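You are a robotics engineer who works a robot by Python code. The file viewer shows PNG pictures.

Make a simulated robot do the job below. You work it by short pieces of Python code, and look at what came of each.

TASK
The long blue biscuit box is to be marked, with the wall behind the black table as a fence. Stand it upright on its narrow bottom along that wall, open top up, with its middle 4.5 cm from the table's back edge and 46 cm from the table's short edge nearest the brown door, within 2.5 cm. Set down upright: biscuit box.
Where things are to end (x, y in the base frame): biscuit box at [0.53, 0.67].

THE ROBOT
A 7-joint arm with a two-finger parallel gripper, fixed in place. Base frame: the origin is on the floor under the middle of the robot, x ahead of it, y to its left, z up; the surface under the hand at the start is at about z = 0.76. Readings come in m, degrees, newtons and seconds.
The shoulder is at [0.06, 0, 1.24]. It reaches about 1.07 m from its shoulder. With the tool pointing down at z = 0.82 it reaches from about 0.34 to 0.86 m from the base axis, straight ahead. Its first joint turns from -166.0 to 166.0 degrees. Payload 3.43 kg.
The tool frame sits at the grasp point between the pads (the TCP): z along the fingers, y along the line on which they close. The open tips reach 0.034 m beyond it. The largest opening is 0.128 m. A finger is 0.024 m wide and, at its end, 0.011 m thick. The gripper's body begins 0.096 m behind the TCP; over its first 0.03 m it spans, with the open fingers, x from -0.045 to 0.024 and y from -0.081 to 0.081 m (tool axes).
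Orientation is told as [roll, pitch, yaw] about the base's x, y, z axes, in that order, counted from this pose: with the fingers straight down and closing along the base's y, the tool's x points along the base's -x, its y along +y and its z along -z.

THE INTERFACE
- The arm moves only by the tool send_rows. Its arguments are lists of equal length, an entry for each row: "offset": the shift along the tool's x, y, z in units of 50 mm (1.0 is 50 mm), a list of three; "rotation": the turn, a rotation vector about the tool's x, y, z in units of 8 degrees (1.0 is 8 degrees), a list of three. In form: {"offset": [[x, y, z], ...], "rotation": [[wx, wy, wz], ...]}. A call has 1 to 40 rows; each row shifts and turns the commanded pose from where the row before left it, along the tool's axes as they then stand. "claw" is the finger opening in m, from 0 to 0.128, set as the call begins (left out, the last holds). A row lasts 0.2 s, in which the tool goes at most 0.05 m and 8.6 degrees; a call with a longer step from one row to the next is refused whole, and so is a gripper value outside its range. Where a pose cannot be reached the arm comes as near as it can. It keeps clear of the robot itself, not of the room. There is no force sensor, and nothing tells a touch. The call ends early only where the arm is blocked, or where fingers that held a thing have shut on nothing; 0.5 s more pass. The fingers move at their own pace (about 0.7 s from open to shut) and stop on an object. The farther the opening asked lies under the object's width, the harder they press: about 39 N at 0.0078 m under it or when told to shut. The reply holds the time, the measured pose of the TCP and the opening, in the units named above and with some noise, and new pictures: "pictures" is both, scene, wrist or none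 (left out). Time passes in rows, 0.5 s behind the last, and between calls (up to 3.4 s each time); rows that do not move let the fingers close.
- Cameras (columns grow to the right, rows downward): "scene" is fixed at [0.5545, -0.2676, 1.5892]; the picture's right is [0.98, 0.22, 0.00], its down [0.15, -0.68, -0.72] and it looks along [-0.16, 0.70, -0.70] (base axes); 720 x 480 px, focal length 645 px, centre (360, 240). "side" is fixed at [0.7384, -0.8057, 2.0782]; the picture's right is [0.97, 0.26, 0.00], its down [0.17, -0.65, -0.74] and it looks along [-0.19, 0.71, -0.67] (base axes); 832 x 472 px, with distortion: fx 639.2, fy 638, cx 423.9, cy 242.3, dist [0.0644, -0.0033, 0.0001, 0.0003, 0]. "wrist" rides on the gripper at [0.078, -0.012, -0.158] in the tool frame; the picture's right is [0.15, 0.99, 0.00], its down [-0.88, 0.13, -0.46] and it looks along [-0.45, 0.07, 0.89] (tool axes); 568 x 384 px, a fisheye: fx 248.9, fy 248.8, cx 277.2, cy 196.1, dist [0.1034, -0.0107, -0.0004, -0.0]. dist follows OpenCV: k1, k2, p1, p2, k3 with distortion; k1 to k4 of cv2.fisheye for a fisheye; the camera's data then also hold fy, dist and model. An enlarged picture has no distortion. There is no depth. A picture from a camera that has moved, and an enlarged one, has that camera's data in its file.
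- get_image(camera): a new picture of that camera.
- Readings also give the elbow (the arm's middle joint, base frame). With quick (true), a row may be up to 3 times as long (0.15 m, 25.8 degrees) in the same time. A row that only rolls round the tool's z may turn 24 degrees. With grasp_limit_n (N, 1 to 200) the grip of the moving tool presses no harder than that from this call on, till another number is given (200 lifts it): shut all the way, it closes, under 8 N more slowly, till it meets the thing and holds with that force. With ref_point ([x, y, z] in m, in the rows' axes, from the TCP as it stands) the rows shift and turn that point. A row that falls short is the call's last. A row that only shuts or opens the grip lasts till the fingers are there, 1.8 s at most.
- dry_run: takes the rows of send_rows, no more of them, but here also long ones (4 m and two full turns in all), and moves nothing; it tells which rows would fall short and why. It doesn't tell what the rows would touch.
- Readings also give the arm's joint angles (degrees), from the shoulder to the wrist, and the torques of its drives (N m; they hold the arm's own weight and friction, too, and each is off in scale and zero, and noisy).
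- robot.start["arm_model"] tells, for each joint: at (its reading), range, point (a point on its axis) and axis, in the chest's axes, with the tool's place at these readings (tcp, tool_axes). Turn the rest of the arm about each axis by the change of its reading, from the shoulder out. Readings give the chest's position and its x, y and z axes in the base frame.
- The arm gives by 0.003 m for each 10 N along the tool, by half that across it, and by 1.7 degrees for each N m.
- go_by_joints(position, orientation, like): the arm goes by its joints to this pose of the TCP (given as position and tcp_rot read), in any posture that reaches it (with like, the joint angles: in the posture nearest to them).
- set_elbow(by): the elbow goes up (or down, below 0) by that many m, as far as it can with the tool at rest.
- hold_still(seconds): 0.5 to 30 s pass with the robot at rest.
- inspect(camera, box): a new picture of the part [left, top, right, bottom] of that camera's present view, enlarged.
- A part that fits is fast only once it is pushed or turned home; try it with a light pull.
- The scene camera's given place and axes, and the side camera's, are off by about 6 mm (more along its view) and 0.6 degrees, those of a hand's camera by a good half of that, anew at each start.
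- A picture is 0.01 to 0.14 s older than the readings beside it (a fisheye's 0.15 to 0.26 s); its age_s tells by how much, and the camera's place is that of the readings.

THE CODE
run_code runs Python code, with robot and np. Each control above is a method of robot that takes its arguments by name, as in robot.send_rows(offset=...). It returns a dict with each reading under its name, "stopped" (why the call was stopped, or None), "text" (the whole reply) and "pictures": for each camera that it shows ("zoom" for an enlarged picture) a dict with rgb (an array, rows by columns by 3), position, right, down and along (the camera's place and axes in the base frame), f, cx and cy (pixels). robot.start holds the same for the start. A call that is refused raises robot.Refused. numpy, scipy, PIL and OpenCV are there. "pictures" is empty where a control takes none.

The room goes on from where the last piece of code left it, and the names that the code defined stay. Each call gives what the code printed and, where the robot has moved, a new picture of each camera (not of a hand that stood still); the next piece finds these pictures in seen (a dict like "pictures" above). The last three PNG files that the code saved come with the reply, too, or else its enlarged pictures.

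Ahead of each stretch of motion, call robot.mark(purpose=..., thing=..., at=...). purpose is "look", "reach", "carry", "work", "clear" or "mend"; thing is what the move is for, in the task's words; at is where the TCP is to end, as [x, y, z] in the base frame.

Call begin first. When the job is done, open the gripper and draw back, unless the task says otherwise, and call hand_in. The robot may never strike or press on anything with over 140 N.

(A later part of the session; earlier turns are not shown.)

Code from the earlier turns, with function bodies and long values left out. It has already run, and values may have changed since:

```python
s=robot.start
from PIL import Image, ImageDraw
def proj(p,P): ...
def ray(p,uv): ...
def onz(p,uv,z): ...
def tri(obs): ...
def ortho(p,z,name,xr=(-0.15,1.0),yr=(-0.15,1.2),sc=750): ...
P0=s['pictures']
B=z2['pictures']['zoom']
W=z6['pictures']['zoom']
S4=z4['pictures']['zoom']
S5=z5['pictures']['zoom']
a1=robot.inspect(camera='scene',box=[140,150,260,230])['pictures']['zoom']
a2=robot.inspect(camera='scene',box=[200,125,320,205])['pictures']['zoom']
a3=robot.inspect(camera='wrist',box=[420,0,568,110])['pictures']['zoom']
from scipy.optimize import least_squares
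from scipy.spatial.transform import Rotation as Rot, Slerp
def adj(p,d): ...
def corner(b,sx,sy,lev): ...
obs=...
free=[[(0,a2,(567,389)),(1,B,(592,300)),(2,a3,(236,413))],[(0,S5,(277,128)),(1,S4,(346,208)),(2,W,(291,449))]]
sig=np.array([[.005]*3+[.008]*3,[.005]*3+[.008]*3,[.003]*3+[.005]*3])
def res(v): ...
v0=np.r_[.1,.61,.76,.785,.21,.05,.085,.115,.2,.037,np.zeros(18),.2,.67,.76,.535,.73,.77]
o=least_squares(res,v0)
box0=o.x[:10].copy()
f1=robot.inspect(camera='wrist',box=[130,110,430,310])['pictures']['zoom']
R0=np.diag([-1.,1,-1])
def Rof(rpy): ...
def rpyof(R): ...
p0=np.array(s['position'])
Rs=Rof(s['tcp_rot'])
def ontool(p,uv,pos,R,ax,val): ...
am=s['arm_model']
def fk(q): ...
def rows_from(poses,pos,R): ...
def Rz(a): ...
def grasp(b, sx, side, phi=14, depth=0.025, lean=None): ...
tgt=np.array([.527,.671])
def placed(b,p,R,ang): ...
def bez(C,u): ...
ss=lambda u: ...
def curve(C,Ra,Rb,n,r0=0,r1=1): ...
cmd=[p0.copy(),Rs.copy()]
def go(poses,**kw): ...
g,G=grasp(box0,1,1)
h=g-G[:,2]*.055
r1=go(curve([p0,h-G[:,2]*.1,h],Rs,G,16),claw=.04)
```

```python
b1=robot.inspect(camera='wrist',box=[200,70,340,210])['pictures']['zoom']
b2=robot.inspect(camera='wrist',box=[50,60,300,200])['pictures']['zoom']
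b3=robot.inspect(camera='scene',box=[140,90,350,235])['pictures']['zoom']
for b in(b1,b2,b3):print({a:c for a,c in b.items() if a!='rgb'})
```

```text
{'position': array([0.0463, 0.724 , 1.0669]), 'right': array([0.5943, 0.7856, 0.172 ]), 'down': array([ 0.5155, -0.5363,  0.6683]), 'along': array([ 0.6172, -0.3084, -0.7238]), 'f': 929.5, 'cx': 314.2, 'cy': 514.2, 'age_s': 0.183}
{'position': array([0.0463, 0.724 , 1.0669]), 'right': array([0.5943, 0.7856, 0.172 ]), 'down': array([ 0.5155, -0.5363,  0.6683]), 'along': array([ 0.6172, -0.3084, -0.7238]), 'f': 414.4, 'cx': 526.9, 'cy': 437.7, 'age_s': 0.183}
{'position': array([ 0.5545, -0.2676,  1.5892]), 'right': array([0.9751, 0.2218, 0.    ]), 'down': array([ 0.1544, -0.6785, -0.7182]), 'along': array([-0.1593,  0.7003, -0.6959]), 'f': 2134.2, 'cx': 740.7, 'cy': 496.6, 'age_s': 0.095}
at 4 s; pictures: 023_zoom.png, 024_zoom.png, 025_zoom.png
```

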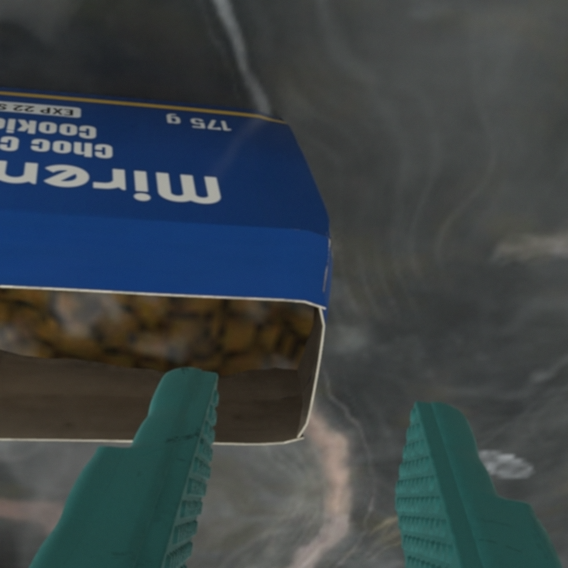

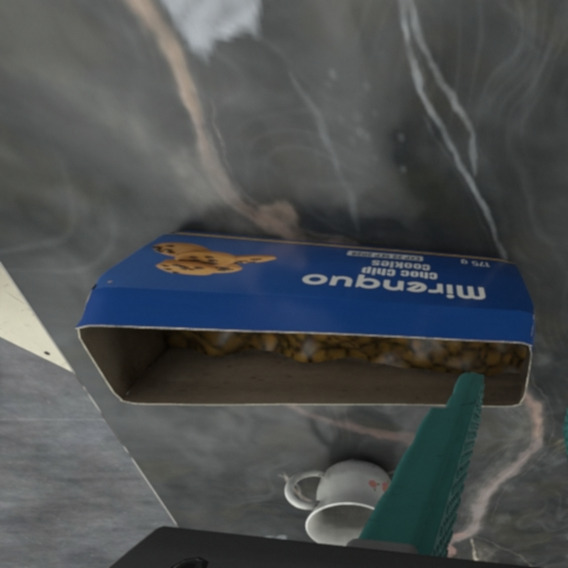

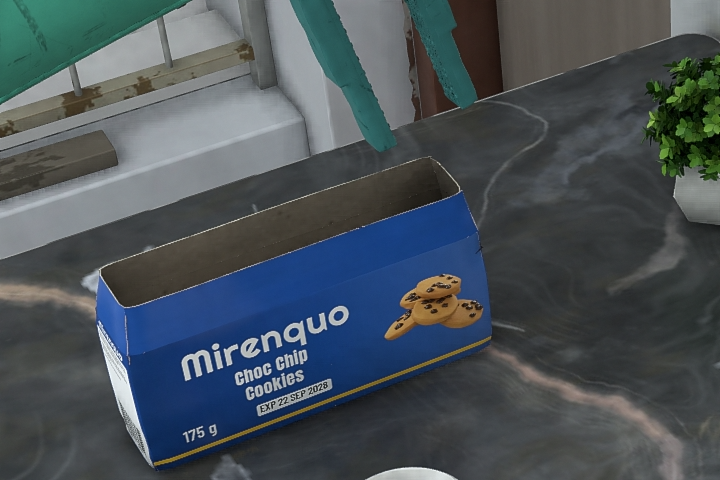

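```python
p1=np.array(r1['position']);R1=Rof(r1['tcp_rot'])
print('cam in tool',R1.T@(b1['position']-p1),Rs.T@(W['position']-p0), R1.T@b1['along'],Rs.T@W['along'])
def adjw(p,d):
    M=np.c_[p['right'],p['down'],p['along']];return adj(p,np.r_[M@d[:3],M@d[3:]])
def cam(c,p,d):return adjw(p,d[2]) if c==2 else adj(p,d[c])
obs2=obs+[(2,b1,(1,1,2),(325,305)),(2,b1,(1,-1,2),(302,441)),(2,b1,(1,1,1),(331,235)),(2,b1,(1,1,0),(285,120)),
(2,b2,(-1,1,2),(77,326)),(2,b2,(-1,-1,2),(123,404)),(2,b2,(-1,1,1),(95,286)),(2,b2,(-1,1,0),(168,233)),
(0,b3,(-1,-1,0),(156,472))]
tips=[(0,b3,(0,-.0256,.034),(386,148)),(0,b3,(0,.0256,.034),(467,104))]
def res2(v):
    b=v[:10];d=v[10:28].reshape(3,6);r=[]
    for c,p,k,uv in obs2:r+=list((proj(cam(c,p,d),corner(b,*k))-uv)/2)
    for i,f in enumerate(free):
        for c,p,uv in f:r+=list((proj(cam(c,p,d),v[28+3*i:31+3*i])-uv)/2)
    for c,p,k,uv in tips:r+=list((proj(cam(c,p,d),p1+R1@np.array(k))-uv)/4)
    r+=list((d/sig).ravel());r.append((b[2]-.76)/.005)
    return np.array(r)
o2=least_squares(res2,o.x);box1=o2.x[:10].copy();dc=o2.x[10:28].reshape(3,6)
print(box1,np.degrees(box1[3]));print(dc);print(np.sqrt(np.diag(np.linalg.inv(o2.jac.T@o2.jac)))[:10]);print(np.round(o2.fun,1))
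g1,G1=grasp(box1,1,1);print(g1,rpyof(G1),g)
for sy in(1,-1):print('rim corner in tool',R1.T@(corner(box1,1,sy,2)-p1),'crease',R1.T@(corner(box1,1,sy,1)-p1))
Rb=Rz(np.degrees(box1[3]))
for uv in[(60,359),(150,366),(280,368)]:print('fill',ontool(cam(2,b1,dc),uv,box1[:3],Rb,1,-box1[5]/2))
def overlay(c,p,b,pos,R,op,name,T=None):
    im=Image.fromarray(p['rgb']).resize((p['rgb'].shape[1]*2,p['rgb'].shape[0]*2),Image.LANCZOS);d=ImageDraw.Draw(im);q=cam(c,p,dc)
    def ln(a,b_,col):d.line([tuple(proj(q,a)*2),tuple(proj(q,b_)*2)],fill=col)
    cs=[(1,1),(1,-1),(-1,-1),(-1,1)];T=T or (lambda x:x)
    for l in range(3):
        for i in range(4):
            ln(T(corner(b,*cs[i],l)),T(corner(b,*cs[i-1],l)),'red')
            if l:ln(T(corner(b,*cs[i],l)),T(corner(b,*cs[i],l-1)),'red')
    for sg in(1,-1):
        F=[np.array([.012*a,sg*(op/2+.0055+.0055*b_),.034]) for a,b_ in cs]
        for i in range(4):ln(pos+R@F[i],pos+R@F[i-1],'yellow');ln(pos+R@F[i],pos+R@(F[i]-[0,0,.045]),'yellow')
    im.save(name)
overlay(2,b1,box1,p1,R1,.0402,'ov1.png');overlay(0,b3,box1,p1,R1,.0402,'ov2.png')
```

```text
cam in tool [ 0.0772 -0.0118 -0.1583] [ 0.0769 -0.0118 -0.1578] [-0.4512  0.0661  0.8899] [-0.4497  0.0666  0.8907]
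[0.1025 0.6008 0.7628 0.7815 0.2099 0.0475 0.0835 0.1122 0.1972 0.0398] 44.77832176371206
[[ 0.0003  0.0007 -0.0038  0.0017 -0.0021 -0.0007]
 [ 0.0006 -0.0014  0.0014 -0.0008  0.0014 -0.0024]
 [ 0.0005 -0.0003  0.0029 -0.0002 -0.0019 -0.0017]]
[0.0015 0.0016 0.0018 0.0038 0.0007 0.0008 0.0007 0.0008 0.0007 0.0005]
[-0.4 -0.4  0.9  0.  -1.   1.1  0.6 -0.7 -0.2 -0.  -0.4  0.1  0.4  1.3
 -0.1 -0.9 -0.9 -0.2  0.1  0.1  0.2 -0.1  0.2  0.3 -0.6 -0.2  0.9 -0.3
 -0.7 -0.7 -0.1 -0.2  0.   0.7  0.8  0.3  0.2  0.1  0.   0.2  0.4 -0.2
  0.2  0.6 -0.6 -0.9 -0.7  0.2 -0.1 -1.  -1.2  1.3  2.8 -0.3  0.3 -0.3
 -0.2 -0.3  0.2  0.5  0.1  0.2  0.5 -0.6 -0.  -0.2 -1.  -1.3  0.5  0.1
  0.   0.4  0.1  0.1 -0.8  0.2 -0.3 -0.1  0.1 -0.3  0.3 -0.1  0.2 -0.3
  0.2 -0.1  1.  -0.  -0.4 -0.3  0.6]
[0.1696 0.6705 0.8835] [ 12.8623 -13.662  -48.3088] [0.1697 0.6692 0.8863]
rim corner in tool [ 0.0213 -0.001   0.0602] crease [ 0.0322 -0.0008  0.0877]
rim corner in tool [-0.0172 -0.001   0.0699] crease [-0.0139 -0.0007  0.0993]
fill [ 0.0359 -0.0237  0.0701]
fill [ 0.0609 -0.0237  0.0725]
fill [ 0.0988 -0.0237  0.0719]
at 4 s; pictures: ov1.png, ov2.png
```

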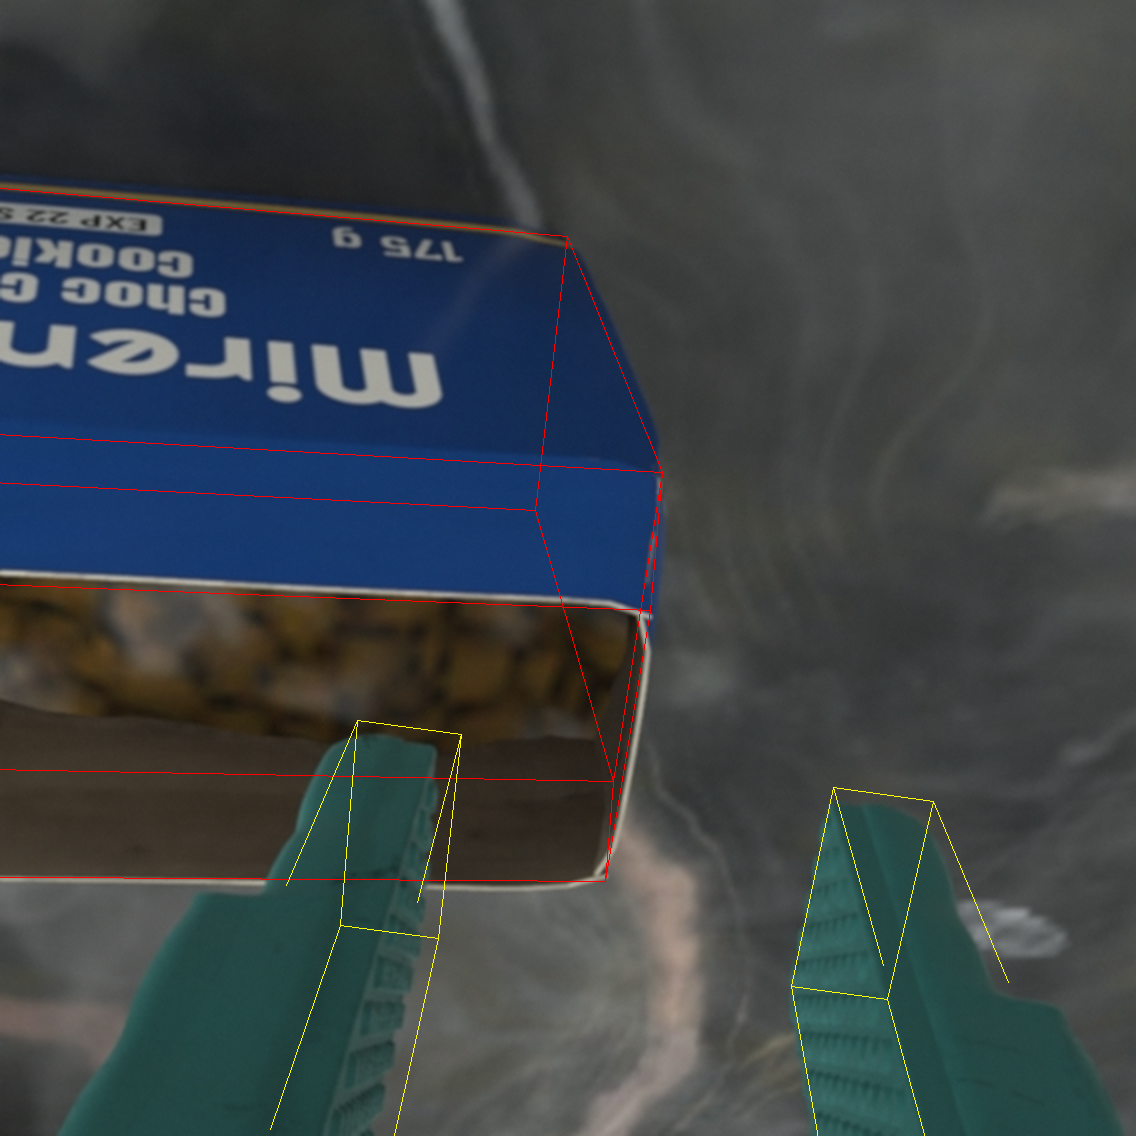

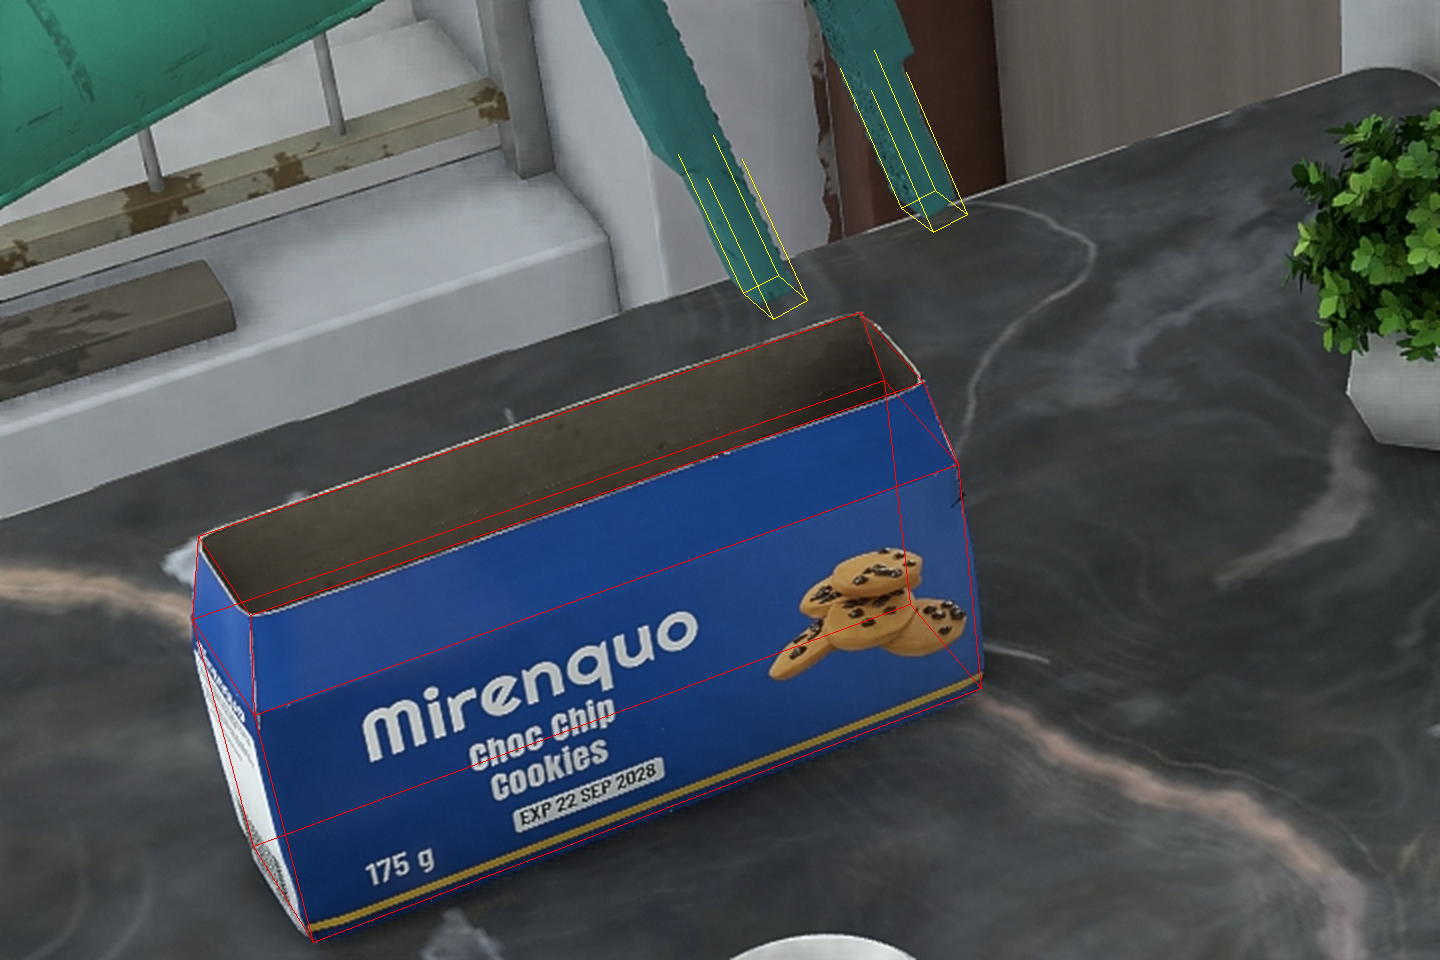

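```python
cmd[:]=[p1.copy(),G.copy()]
gp=p1+R1@np.array([.0035,.0005,.062])
robot.mark(purpose='reach',thing='biscuit box',at=gp.tolist())
r2=go(curve([p1,p1+R1@np.array([.0035,.0005,.015]),gp],G,G,6))
c1=robot.inspect(camera='wrist',box=[200,100,350,260])['pictures']['zoom']
c3=robot.inspect(camera='scene',box=[140,90,350,235])['pictures']['zoom']
```

```text
max step 0.01497192445674227 2.741179826032343e-15
time: 5.3
position: [0.1711, 0.6715, 0.877]
tcp_rot: [12.4, -13.7, -48.3]
opening: 0.0402
joint angles: [-52.9, 91.4, -109.7, 77.4, -97.2, 84.5, -1.3]
joint torques: [-0.72, 33.49, 10.82, -1.46, -0.65, 0.47, 0.21]
elbow: [0.2931, 0.3701, 1.2383]
joints allow a turn about the tool's z of: [190.0, -170.0]
chest position: [0.0604, -0.0008, 1.2402]
chest axes: [[1.0, 0.0003, 0.0001], [-0.0003, 1.0, -0.0001], [-0.0001, 0.0001, 1.0]]
cmd [0.1717 0.6724 0.8778] [ 12.5242 -13.6795 -48.1786]
at 5 s; pictures: scene, wrist, side, 027_zoom.png, 028_zoom.png
```

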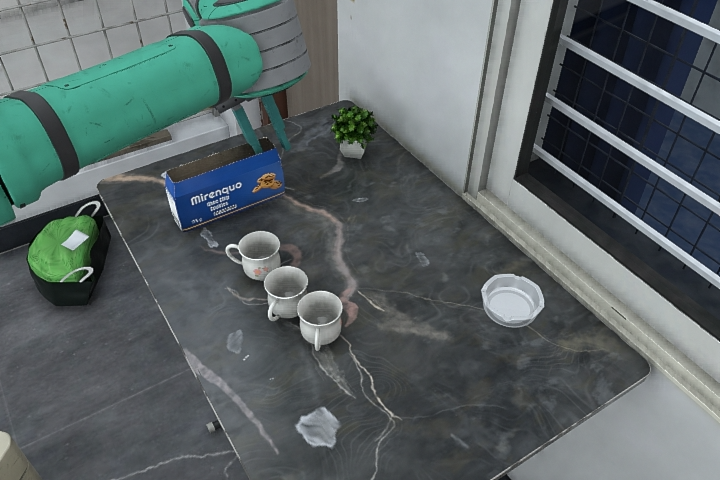

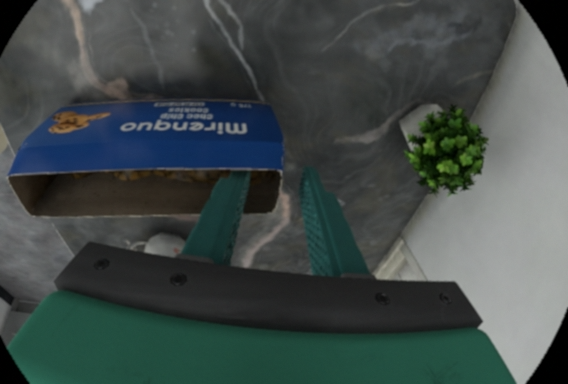

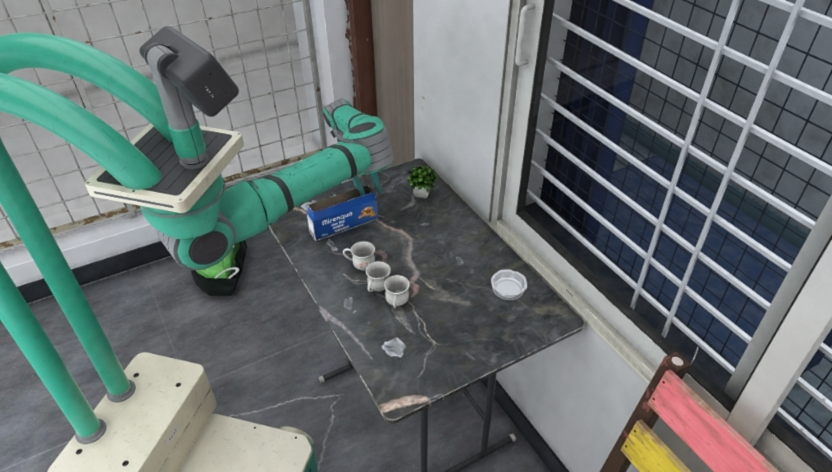

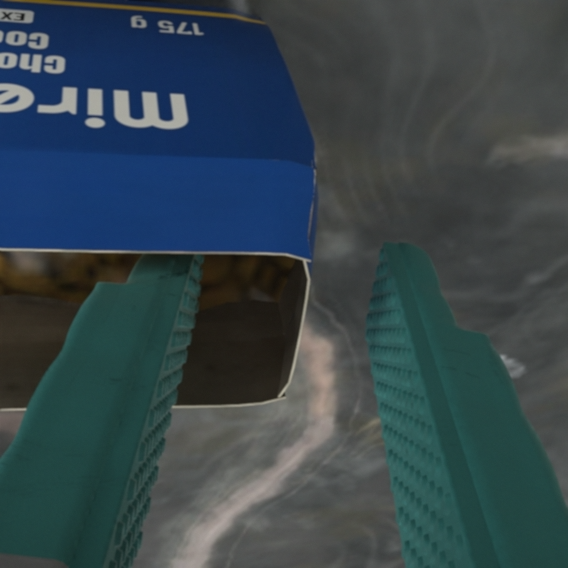

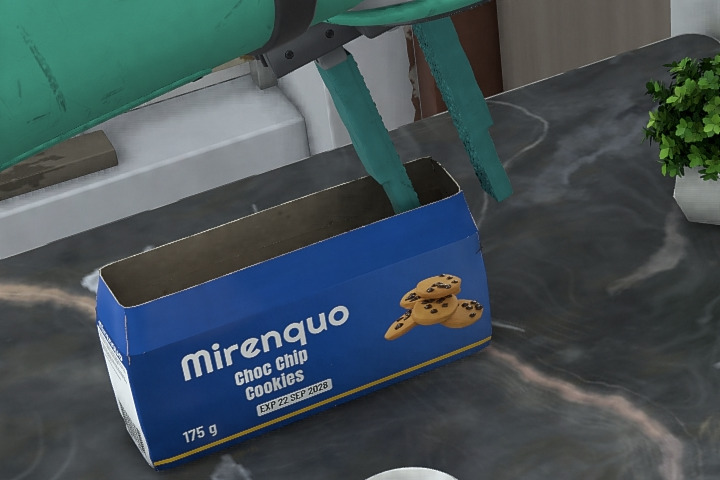

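```python
r3=robot.send_rows(offset=[[0,0,0]],rotation=[[0,0,0]],claw=0.0);print(r3['text'])
d1=robot.inspect(camera='wrist',box=[200,100,350,260])['pictures']['zoom']
d3=robot.inspect(camera='scene',box=[140,90,350,235])['pictures']['zoom']
```

```text
time: 5.9
position: [0.171, 0.6717, 0.8766]
tcp_rot: [12.8, -13.8, -48.5]
opening: 0.0028
joint angles: [-52.9, 91.4, -109.8, 77.6, -97.4, 84.4, -1.0]
joint torques: [0.2, 33.81, 10.72, -0.93, -0.44, 0.29, 0.08]
elbow: [0.2931, 0.3701, 1.2383]
joints allow a turn about the tool's z of: [190.0, -170.0]
chest position: [0.0604, -0.0009, 1.2402]
chest axes: [[1.0, 0.0002, 0.0001], [-0.0002, 1.0, -0.0001], [-0.0001, 0.0001, 1.0]]
at 6 s; pictures: scene, wrist, side, 031_zoom.png, 032_zoom.png
```

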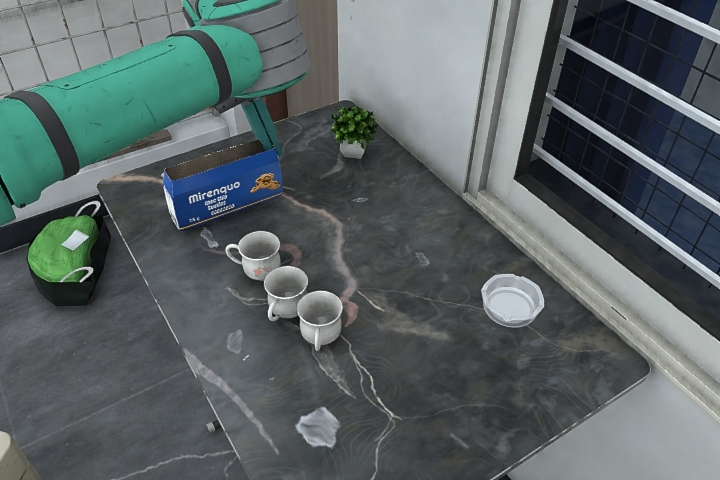

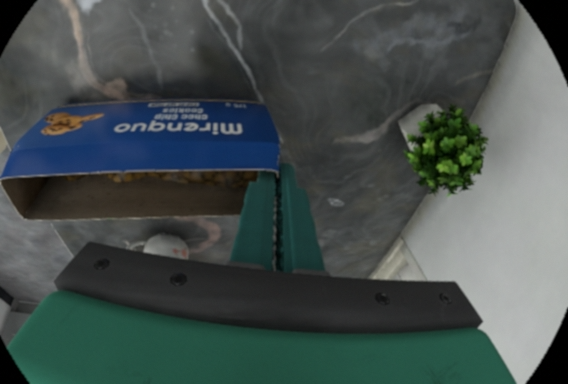

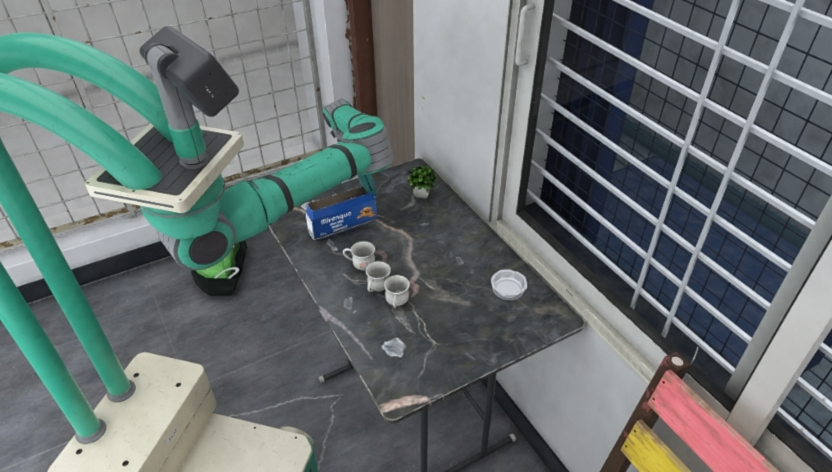

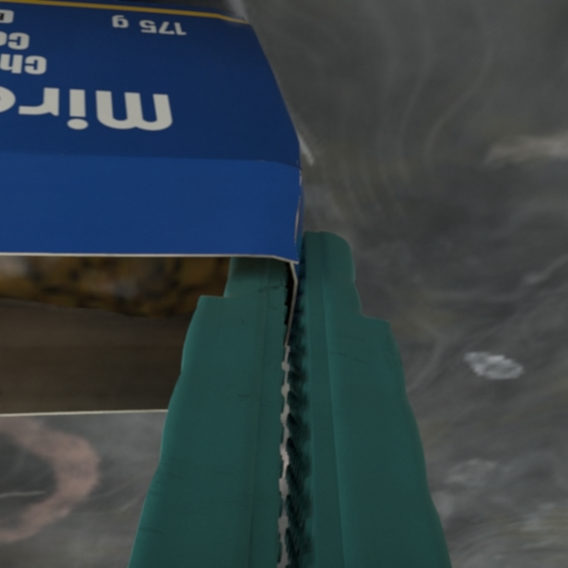

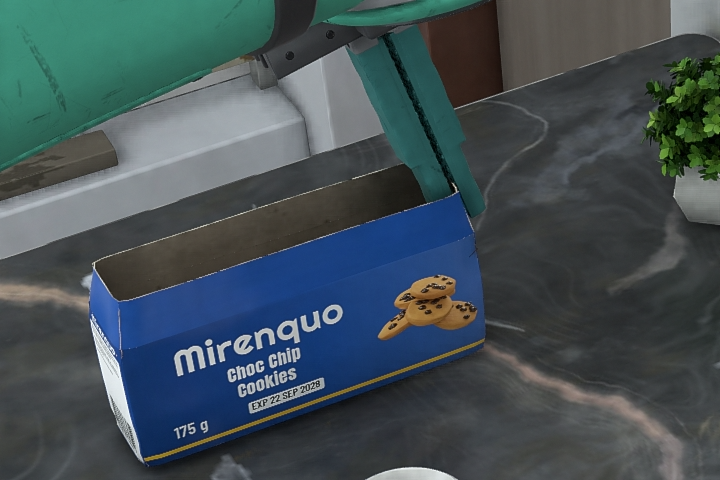

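```python
e,E=placed(box1,gp,G,90)
robot.mark(purpose='carry',thing='biscuit box',at=e.tolist())
lp=gp+np.array([0.005,0,.05])
r4=go(curve([gp,gp+[0,0,.03],lp],G,G,5))
e1=robot.inspect(camera='wrist',box=[200,100,350,260])['pictures']['zoom']
e2=robot.inspect(camera='wrist',box=[0,80,300,240])['pictures']['zoom']
e3=robot.inspect(camera='scene',box=[130,70,340,215])['pictures']['zoom']
```

```text
max step 0.014906673219184994 0.0
time: 7.4
position: [0.177, 0.6716, 0.9287]
tcp_rot: [12.8, -13.8, -48.5]
opening: 0.0028
joint angles: [-51.6, 95.2, -107.4, 79.4, -94.7, 87.2, -2.0]
joint torques: [0.37, 35.79, 11.98, -2.66, -0.6, 0.62, 0.1]
elbow: [0.3003, 0.3654, 1.2682]
joints allow a turn about the tool's z of: [170.0, -170.0]
chest position: [0.0604, -0.0008, 1.2402]
chest axes: [[1.0, 0.0002, 0.0001], [-0.0002, 1.0, -0.0001], [-0.0001, 0.0001, 1.0]]
cmd [0.1767 0.6724 0.9278] [ 12.5242 -13.6795 -48.1786]
at 7 s; pictures: scene, wrist, side, 035_zoom.png, 036_zoom.png, 037_zoom.png
```

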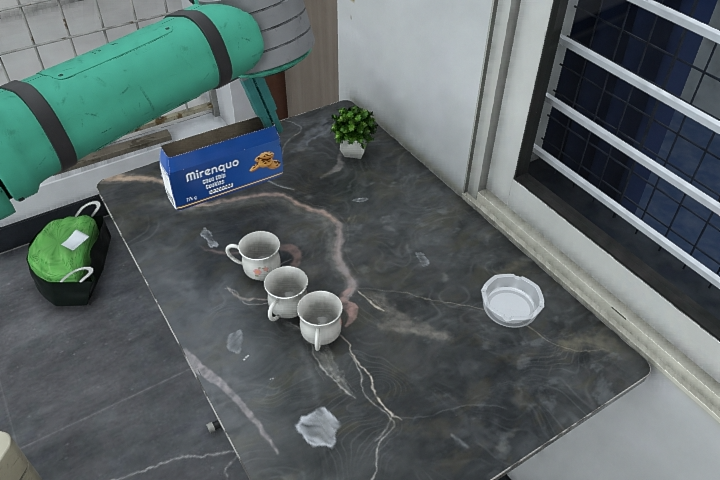

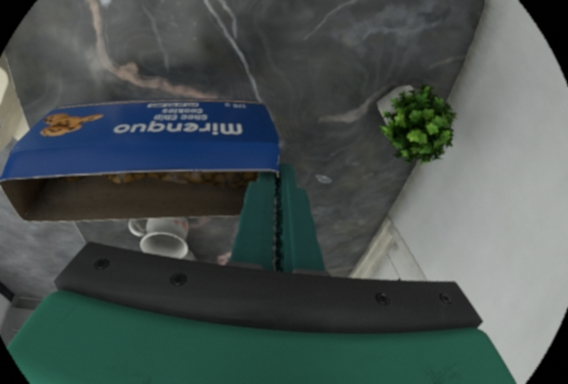

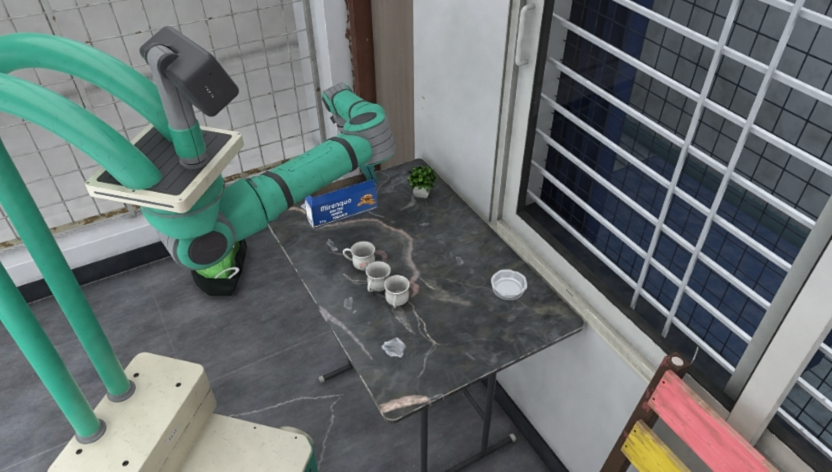

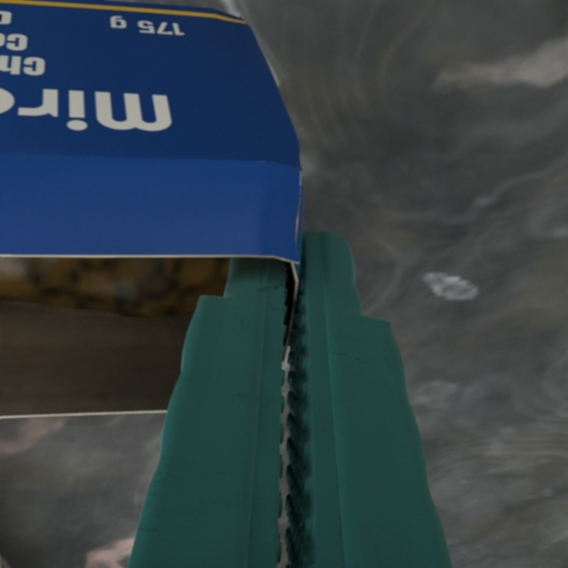

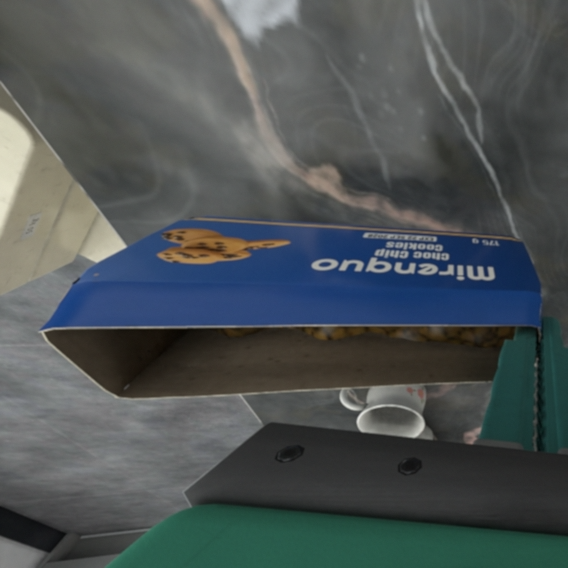

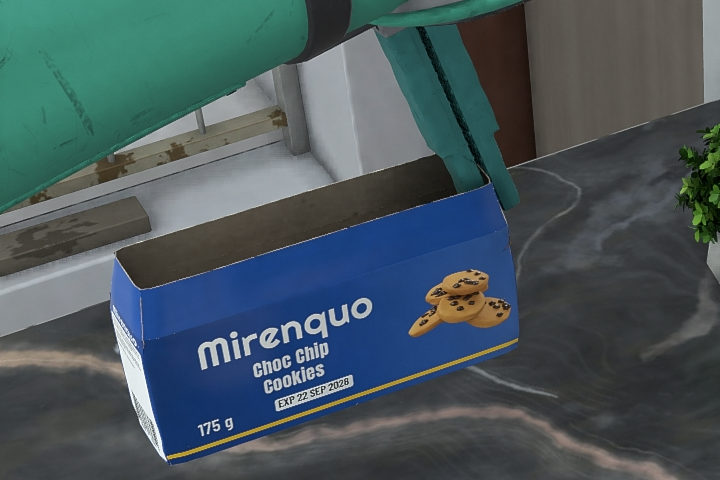

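```python
bl=np.r_[0,0,0,0,box1[4:]]
def fitpose(ob,c0,Rb0):
    def f(v):
        R=Rb0@Rot.from_rotvec(v[3:]).as_matrix()
        return np.concatenate([proj(cam(c,p,dc),v[:3]+R@corner(bl,*k))-uv for c,p,k,uv in ob])
    o=least_squares(f,np.r_[c0,0,0,0]);R=Rb0@Rot.from_rotvec(o.x[3:]).as_matrix()
    print('box',o.x[:3],Rot.from_matrix(R).as_euler('xyz',degrees=True),np.round(o.fun,1));return o.x[:3],R
cb,Rbx=fitpose([(0,e3,(-1,1,2),(114,252)),(0,e3,(-1,-1,2),(139,290)),(0,e3,(-1,-1,1),(143,341)),(0,e3,(-1,-1,0),(169,467)),(0,e3,(1,-1,0),(518,346)),(0,e3,(1,-1,2),(491,182)),(0,e3,(1,-1,1),(508,226)),
(2,e2,(-1,1,2),(40,330)),(2,e2,(-1,-1,2),(117,398)),(2,e2,(-1,1,1),(75,283)),(2,e2,(-1,1,0),(190,218)),(2,e1,(1,1,2),(296,262)),(2,e1,(1,1,1),(301,168)),(2,e1,(1,1,0),(247,22))],box1[:3]+[0,0,.05],Rb)
p4=np.array(r4['position']);R4=Rof(r4['tcp_rot'])
t1=robot.inspect(camera='scene',box=[260,80,500,240])['pictures']['zoom']
t2=robot.inspect(camera='scene',box=[200,210,410,350])['pictures']['zoom']
t3=robot.inspect(camera='side',box=[360,140,530,236])['pictures']['zoom']
```

```text
box [0.1062 0.5974 0.8176] [-0.2034  1.152  44.6974] [ 3.4 -1.3  5.1 -0.1  2.1  1.8  4.5 -0.8  2.9 -0.5  3.1 -1.2  3.3 -1.
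 -3.7 -1.5 -0.7 -0.7 -1.4 -1.1  3.3 -0.8 -1.5  0.5 -1.3  1.3 -5.1 -2.5]
at 7 s; pictures: 039_zoom.png, 040_zoom.png, 041_zoom.png
```

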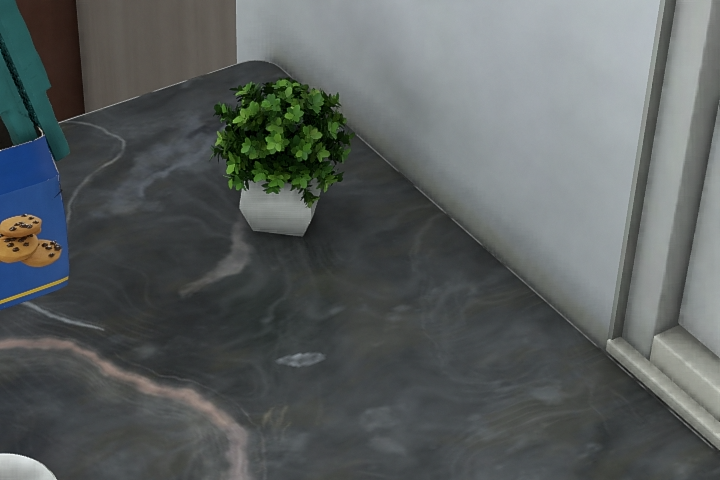

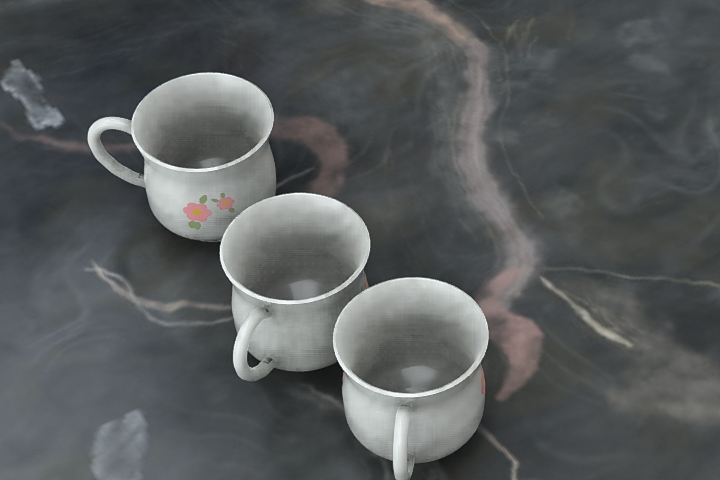

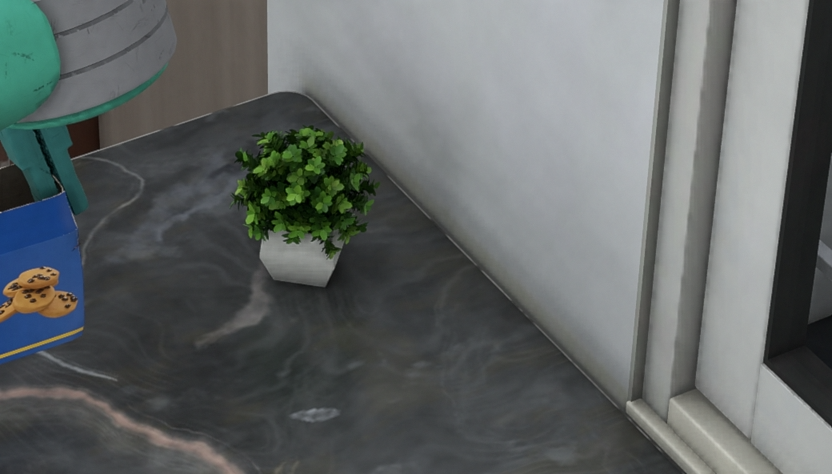

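```python
zt=box1[2];nn=np.array([1,1,0])/2**.5;tt=np.array([-1,1,0])/2**.5
nt=lambda P:np.round([P@nn,P@tt],4)
print('back',[nt(onz(cam(0,t1,dc),u,zt)) for u in[(360,138),(450,216),(600,348)]],[nt(onz(cam(1,t3,dc),u,zt)) for u in[(330,115),(430,218),(620,408)]])
print('far',[nt(onz(cam(0,t1,dc),u,zt)) for u in[(84,114),(236,65)]],[nt(onz(cam(1,t3,dc),u,zt)) for u in[(101,146),(266,96)]])
Wr=cam(2,W,dc)
for a,w in[((202,121),(240,222)),((294,248),(172,281)),((411,337),(137,329))]:print('cup',tri([(cam(0,t2,dc),a),(Wr,w)]))
print('plant',tri([(cam(0,t1,dc),(282,138)),(cam(2,r4['pictures'].get('wrist',seen['wrist']),dc),(419,124))]))
# box pose in tool
cb_t=R4.T@(cb-p4);Rb_t=R4.T@Rbx
def tool_for(c,Rbox):
    R=Rbox@Rb_t.T;return c-R@cb_t,R
print(tool_for(np.r_[tgt,zt],Rz(135))[0],rpyof(tool_for(np.r_[tgt,zt],Rz(135))[1]),nt(np.r_[tgt,0]))
```

```text
back [array([0.8937, 0.4257]), array([0.894 , 0.3101]), array([0.8933, 0.1387])] [array([0.8961, 0.5163]), array([0.894 , 0.3751]), array([0.8936, 0.1406])]
far [array([0.7334, 0.5639]), array([0.8668, 0.5618])] [array([0.7354, 0.5657]), array([0.8678, 0.5604])]
cup (array([0.2184, 0.4503, 0.8254]), [array([-2.8, -1.1]), array([-0.6,  1.7])])
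cup (array([0.2889, 0.3796, 0.8254]), [array([-0.7, -0. ]), array([0. , 0.3])])
cup (array([0.3552, 0.3412, 0.8239]), [array([-1.5,  0.1]), array([0.1, 0.5])])
plant (array([0.2969, 0.8224, 0.83  ]), [array([-0.3,  0.5]), array([0.2, 0.1])])
[0.4543 0.7401 0.876 ] [ 13.9713 -13.5299  41.5238] [0.8471 0.1018]
at 7 s; pictures: none, as the robot has not moved
```

```python
tg=.849*nn+.102*tt+[0,0,zt];print(tg)
# commanded = measured less the small sag under the load
sagR=R4.T@G
pre=tg+[0,0,.025]-.01*nn
bp=curve([cb,cb+[.03,0,.07],np.array([.44,.53,.89]),pre],Rbx,Rz(135),24,0.0,.85)
poses=[]
for c,Q in bp:
    p,R=tool_for(c,Q);poses.append((p,R@sagR))
    pts=np.array([c+Q@np.array([x,y,0]) for x in np.linspace(-.107,.107,20) for y in(-.025,.025)])
    dcup=min(np.linalg.norm(pts[:,:2]-k,axis=1).min() for k in[(.218,.45),(.289,.38),(.355,.341)])-.04
    dpl=np.linalg.norm(pts[:,:2]-(.297,.822),axis=1).min()-.055
    body=np.array([p+R@np.array([x,y,-.096]) for x in(-.045,.024) for y in(-.081,.081)])
    print(c,'cup %.3f plant %.3f wall box %.3f body %.3f'%(dcup,dpl,.894-(pts@nn).max(),.894-(body@nn).max()))
pe,Re=tool_for(tg,Rz(135))
print(robot.dry_run(**rows_from(poses+[(pe,Re@sagR),(pe-Re[:,2]*.12,Re)],*cmd))['text'])
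```

```text
[0.5282 0.6725 0.7628]
[0.1072 0.5974 0.8197] cup 0.117 plant 0.131 wall box 0.289 body 0.233
[0.111  0.5971 0.8255] cup 0.114 plant 0.130 wall box 0.285 body 0.232
[0.1187 0.5962 0.8333] cup 0.105 plant 0.126 wall box 0.280 body 0.229
[0.1307 0.5946 0.8414] cup 0.091 plant 0.121 wall box 0.272 body 0.221
[0.1469 0.5923 0.8489] cup 0.070 plant 0.113 wall box 0.261 body 0.213
[0.1665 0.5897 0.8553] cup 0.044 plant 0.105 wall box 0.250 body 0.203
[0.189  0.587  0.8605] cup 0.012 plant 0.096 wall box 0.237 body 0.194
[0.2139 0.5845 0.8643] cup -0.014 plant 0.089 wall box 0.225 body 0.184
[0.2406 0.5824 0.8667] cup -0.005 plant 0.083 wall box 0.211 body 0.175
[0.2688 0.581  0.8677] cup -0.006 plant 0.080 wall box 0.198 body 0.166
[0.2977 0.5806 0.8671] cup 0.028 plant 0.079 wall box 0.185 body 0.158
[0.3271 0.5814 0.8651] cup 0.058 plant 0.080 wall box 0.172 body 0.150
[0.3561 0.5837 0.8615] cup 0.081 plant 0.083 wall box 0.159 body 0.142
[0.3844 0.5876 0.8564] cup 0.107 plant 0.088 wall box 0.145 body 0.133
[0.4112 0.5933 0.8499] cup 0.131 plant 0.094 wall box 0.131 body 0.124
[0.4359 0.6009 0.8422] cup 0.158 plant 0.100 wall box 0.116 body 0.114
[0.4578 0.61   0.8334] cup 0.186 plant 0.105 wall box 0.102 body 0.103
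[0.4764 0.6204 0.8241] cup 0.212 plant 0.110 wall box 0.087 body 0.091
[0.4915 0.6313 0.8148] cup 0.234 plant 0.111 wall box 0.073 body 0.079
[0.503  0.6419 0.8061] cup 0.252 plant 0.111 wall box 0.059 body 0.066
[0.5114 0.6513 0.7986] cup 0.265 plant 0.110 wall box 0.047 body 0.054
[0.5169 0.6588 0.7928] cup 0.274 plant 0.110 wall box 0.038 body 0.044
[0.5201 0.6637 0.7891] cup 0.280 plant 0.109 wall box 0.032 body 0.039
[0.5211 0.6654 0.7878] cup 0.282 plant 0.109 wall box 0.030 body 0.037
every row is in reach
at 7 s; pictures: scene, wrist, side
```

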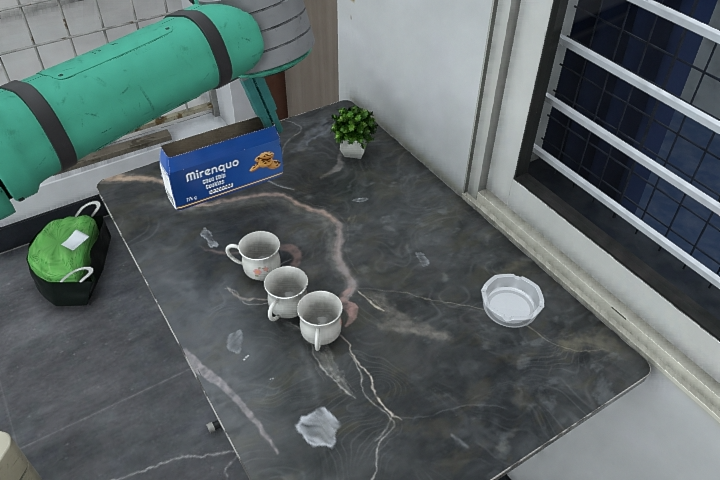

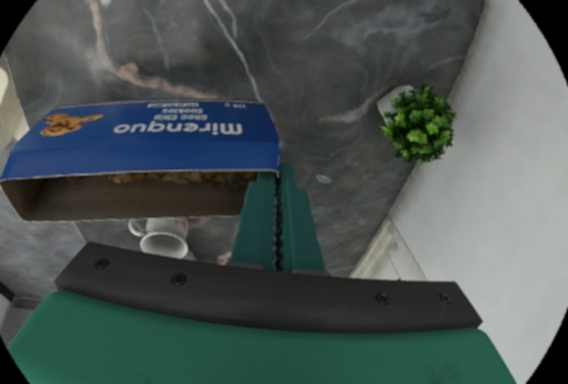

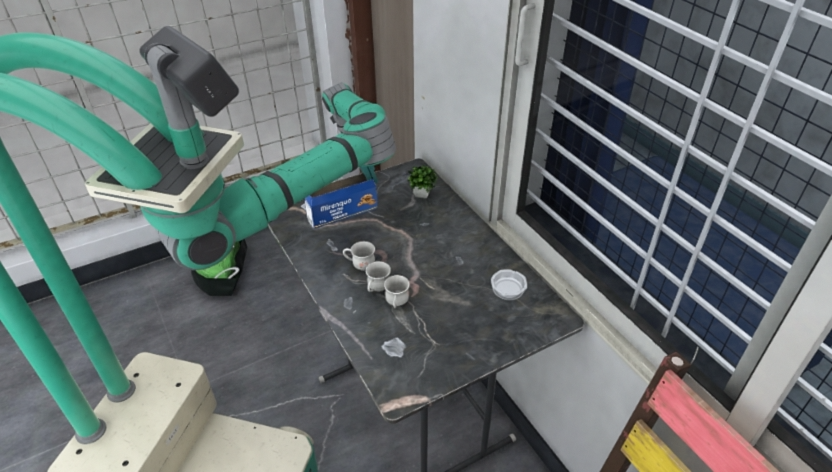

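```python
h1=robot.inspect(camera='scene',box=[160,0,370,140])['pictures']['zoom']
h2=robot.inspect(camera='side',box=[270,75,480,195])['pictures']['zoom']
def rings(c,p,pos,R,name,spec):
    im=Image.fromarray(p['rgb']);d=ImageDraw.Draw(im);q=cam(c,p,dc)
    for r,z,col in spec:
        pts=[tuple(proj(q,pos+R@np.array([r*np.cos(a),r*np.sin(a),z]))) for a in np.linspace(0,2*np.pi,60)];d.line(pts,fill=col)
    im.save(name)
spec=[(.06,-.126,'red'),(.06,-.19,'yellow')]
rings(0,h1,p4,R4,'h1.png',spec);rings(1,h2,p4,R4,'h2.png',spec);rings(1,S4,p0,Rs,'h3.png',spec)
```

```text
at 7 s; pictures: h1.png, h2.png, h3.png
```

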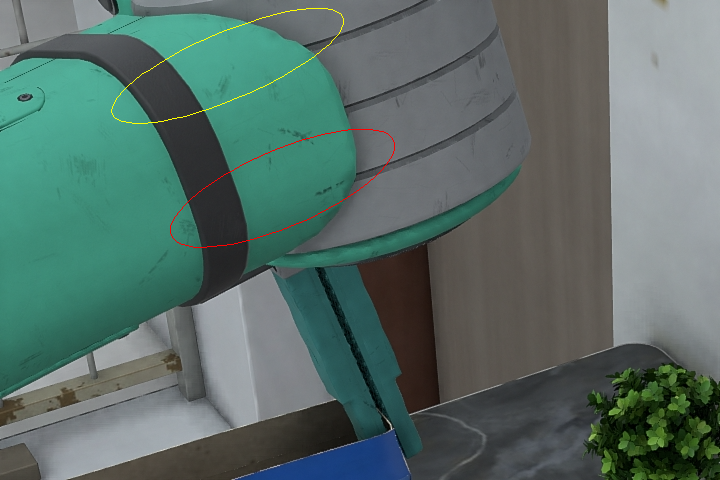

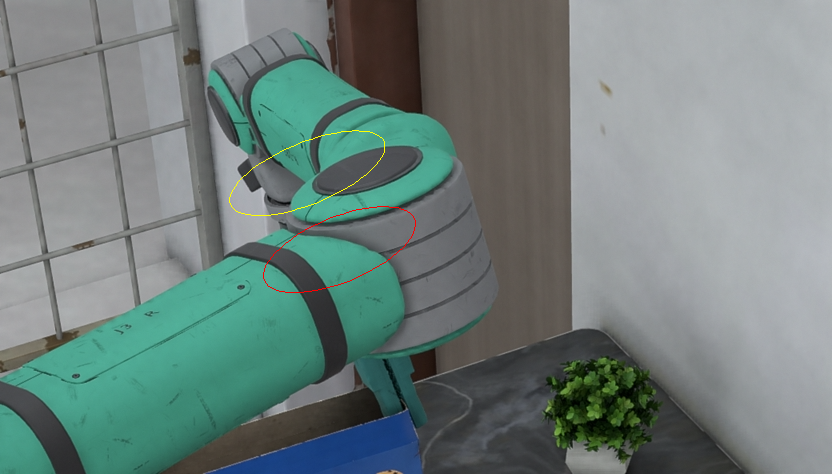

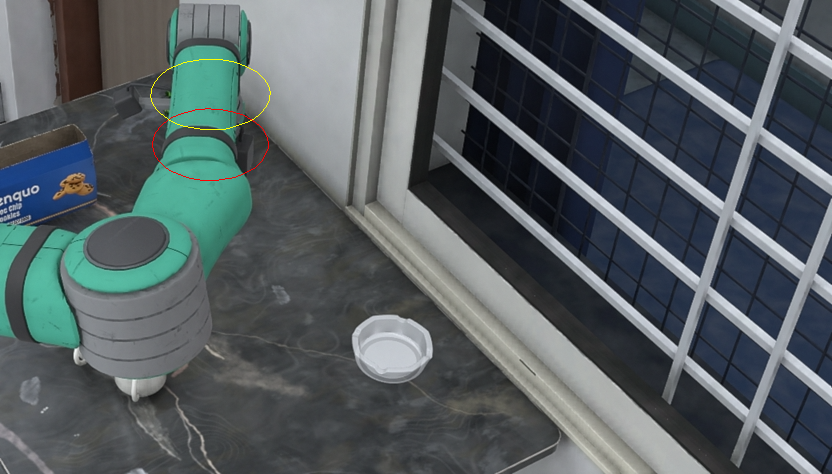

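```python
robot.mark(purpose='carry',thing='biscuit box',at=pe.tolist())
r5=go(poses)
g1_=robot.inspect(camera='wrist',box=[200,100,350,260])['pictures']['zoom']
g2_=robot.inspect(camera='wrist',box=[0,80,300,240])['pictures']['zoom']
g3_=robot.inspect(camera='side',box=[390,130,620,260])['pictures']['zoom']
```

```text
max step 0.019462856765623048 6.6291187741758835
time: 12.5
position: [0.4482, 0.733, 0.9016]
tcp_rot: [13.6, -13.2, 41.9]
opening: 0.0
joint angles: [-33.7, 86.4, -99.9, 55.1, -87.5, 60.9, -134.6]
joint torques: [0.44, 37.47, 9.12, -0.51, -0.44, -0.3, 0.13]
elbow: [0.3969, 0.2749, 1.2059]
joints allow a turn about the tool's z of: [310.0, -30.0]
chest position: [0.0605, -0.0009, 1.2402]
chest axes: [[1.0, 0.0001, 0.0], [-0.0001, 1.0, -0.0001], [0.0, 0.0001, 1.0]]
cmd [0.4484 0.7345 0.901 ] [ 13.6966 -13.4158  41.8473]
at 13 s; pictures: scene, wrist, side, 047_zoom.png, 048_zoom.png, 049_zoom.png
```

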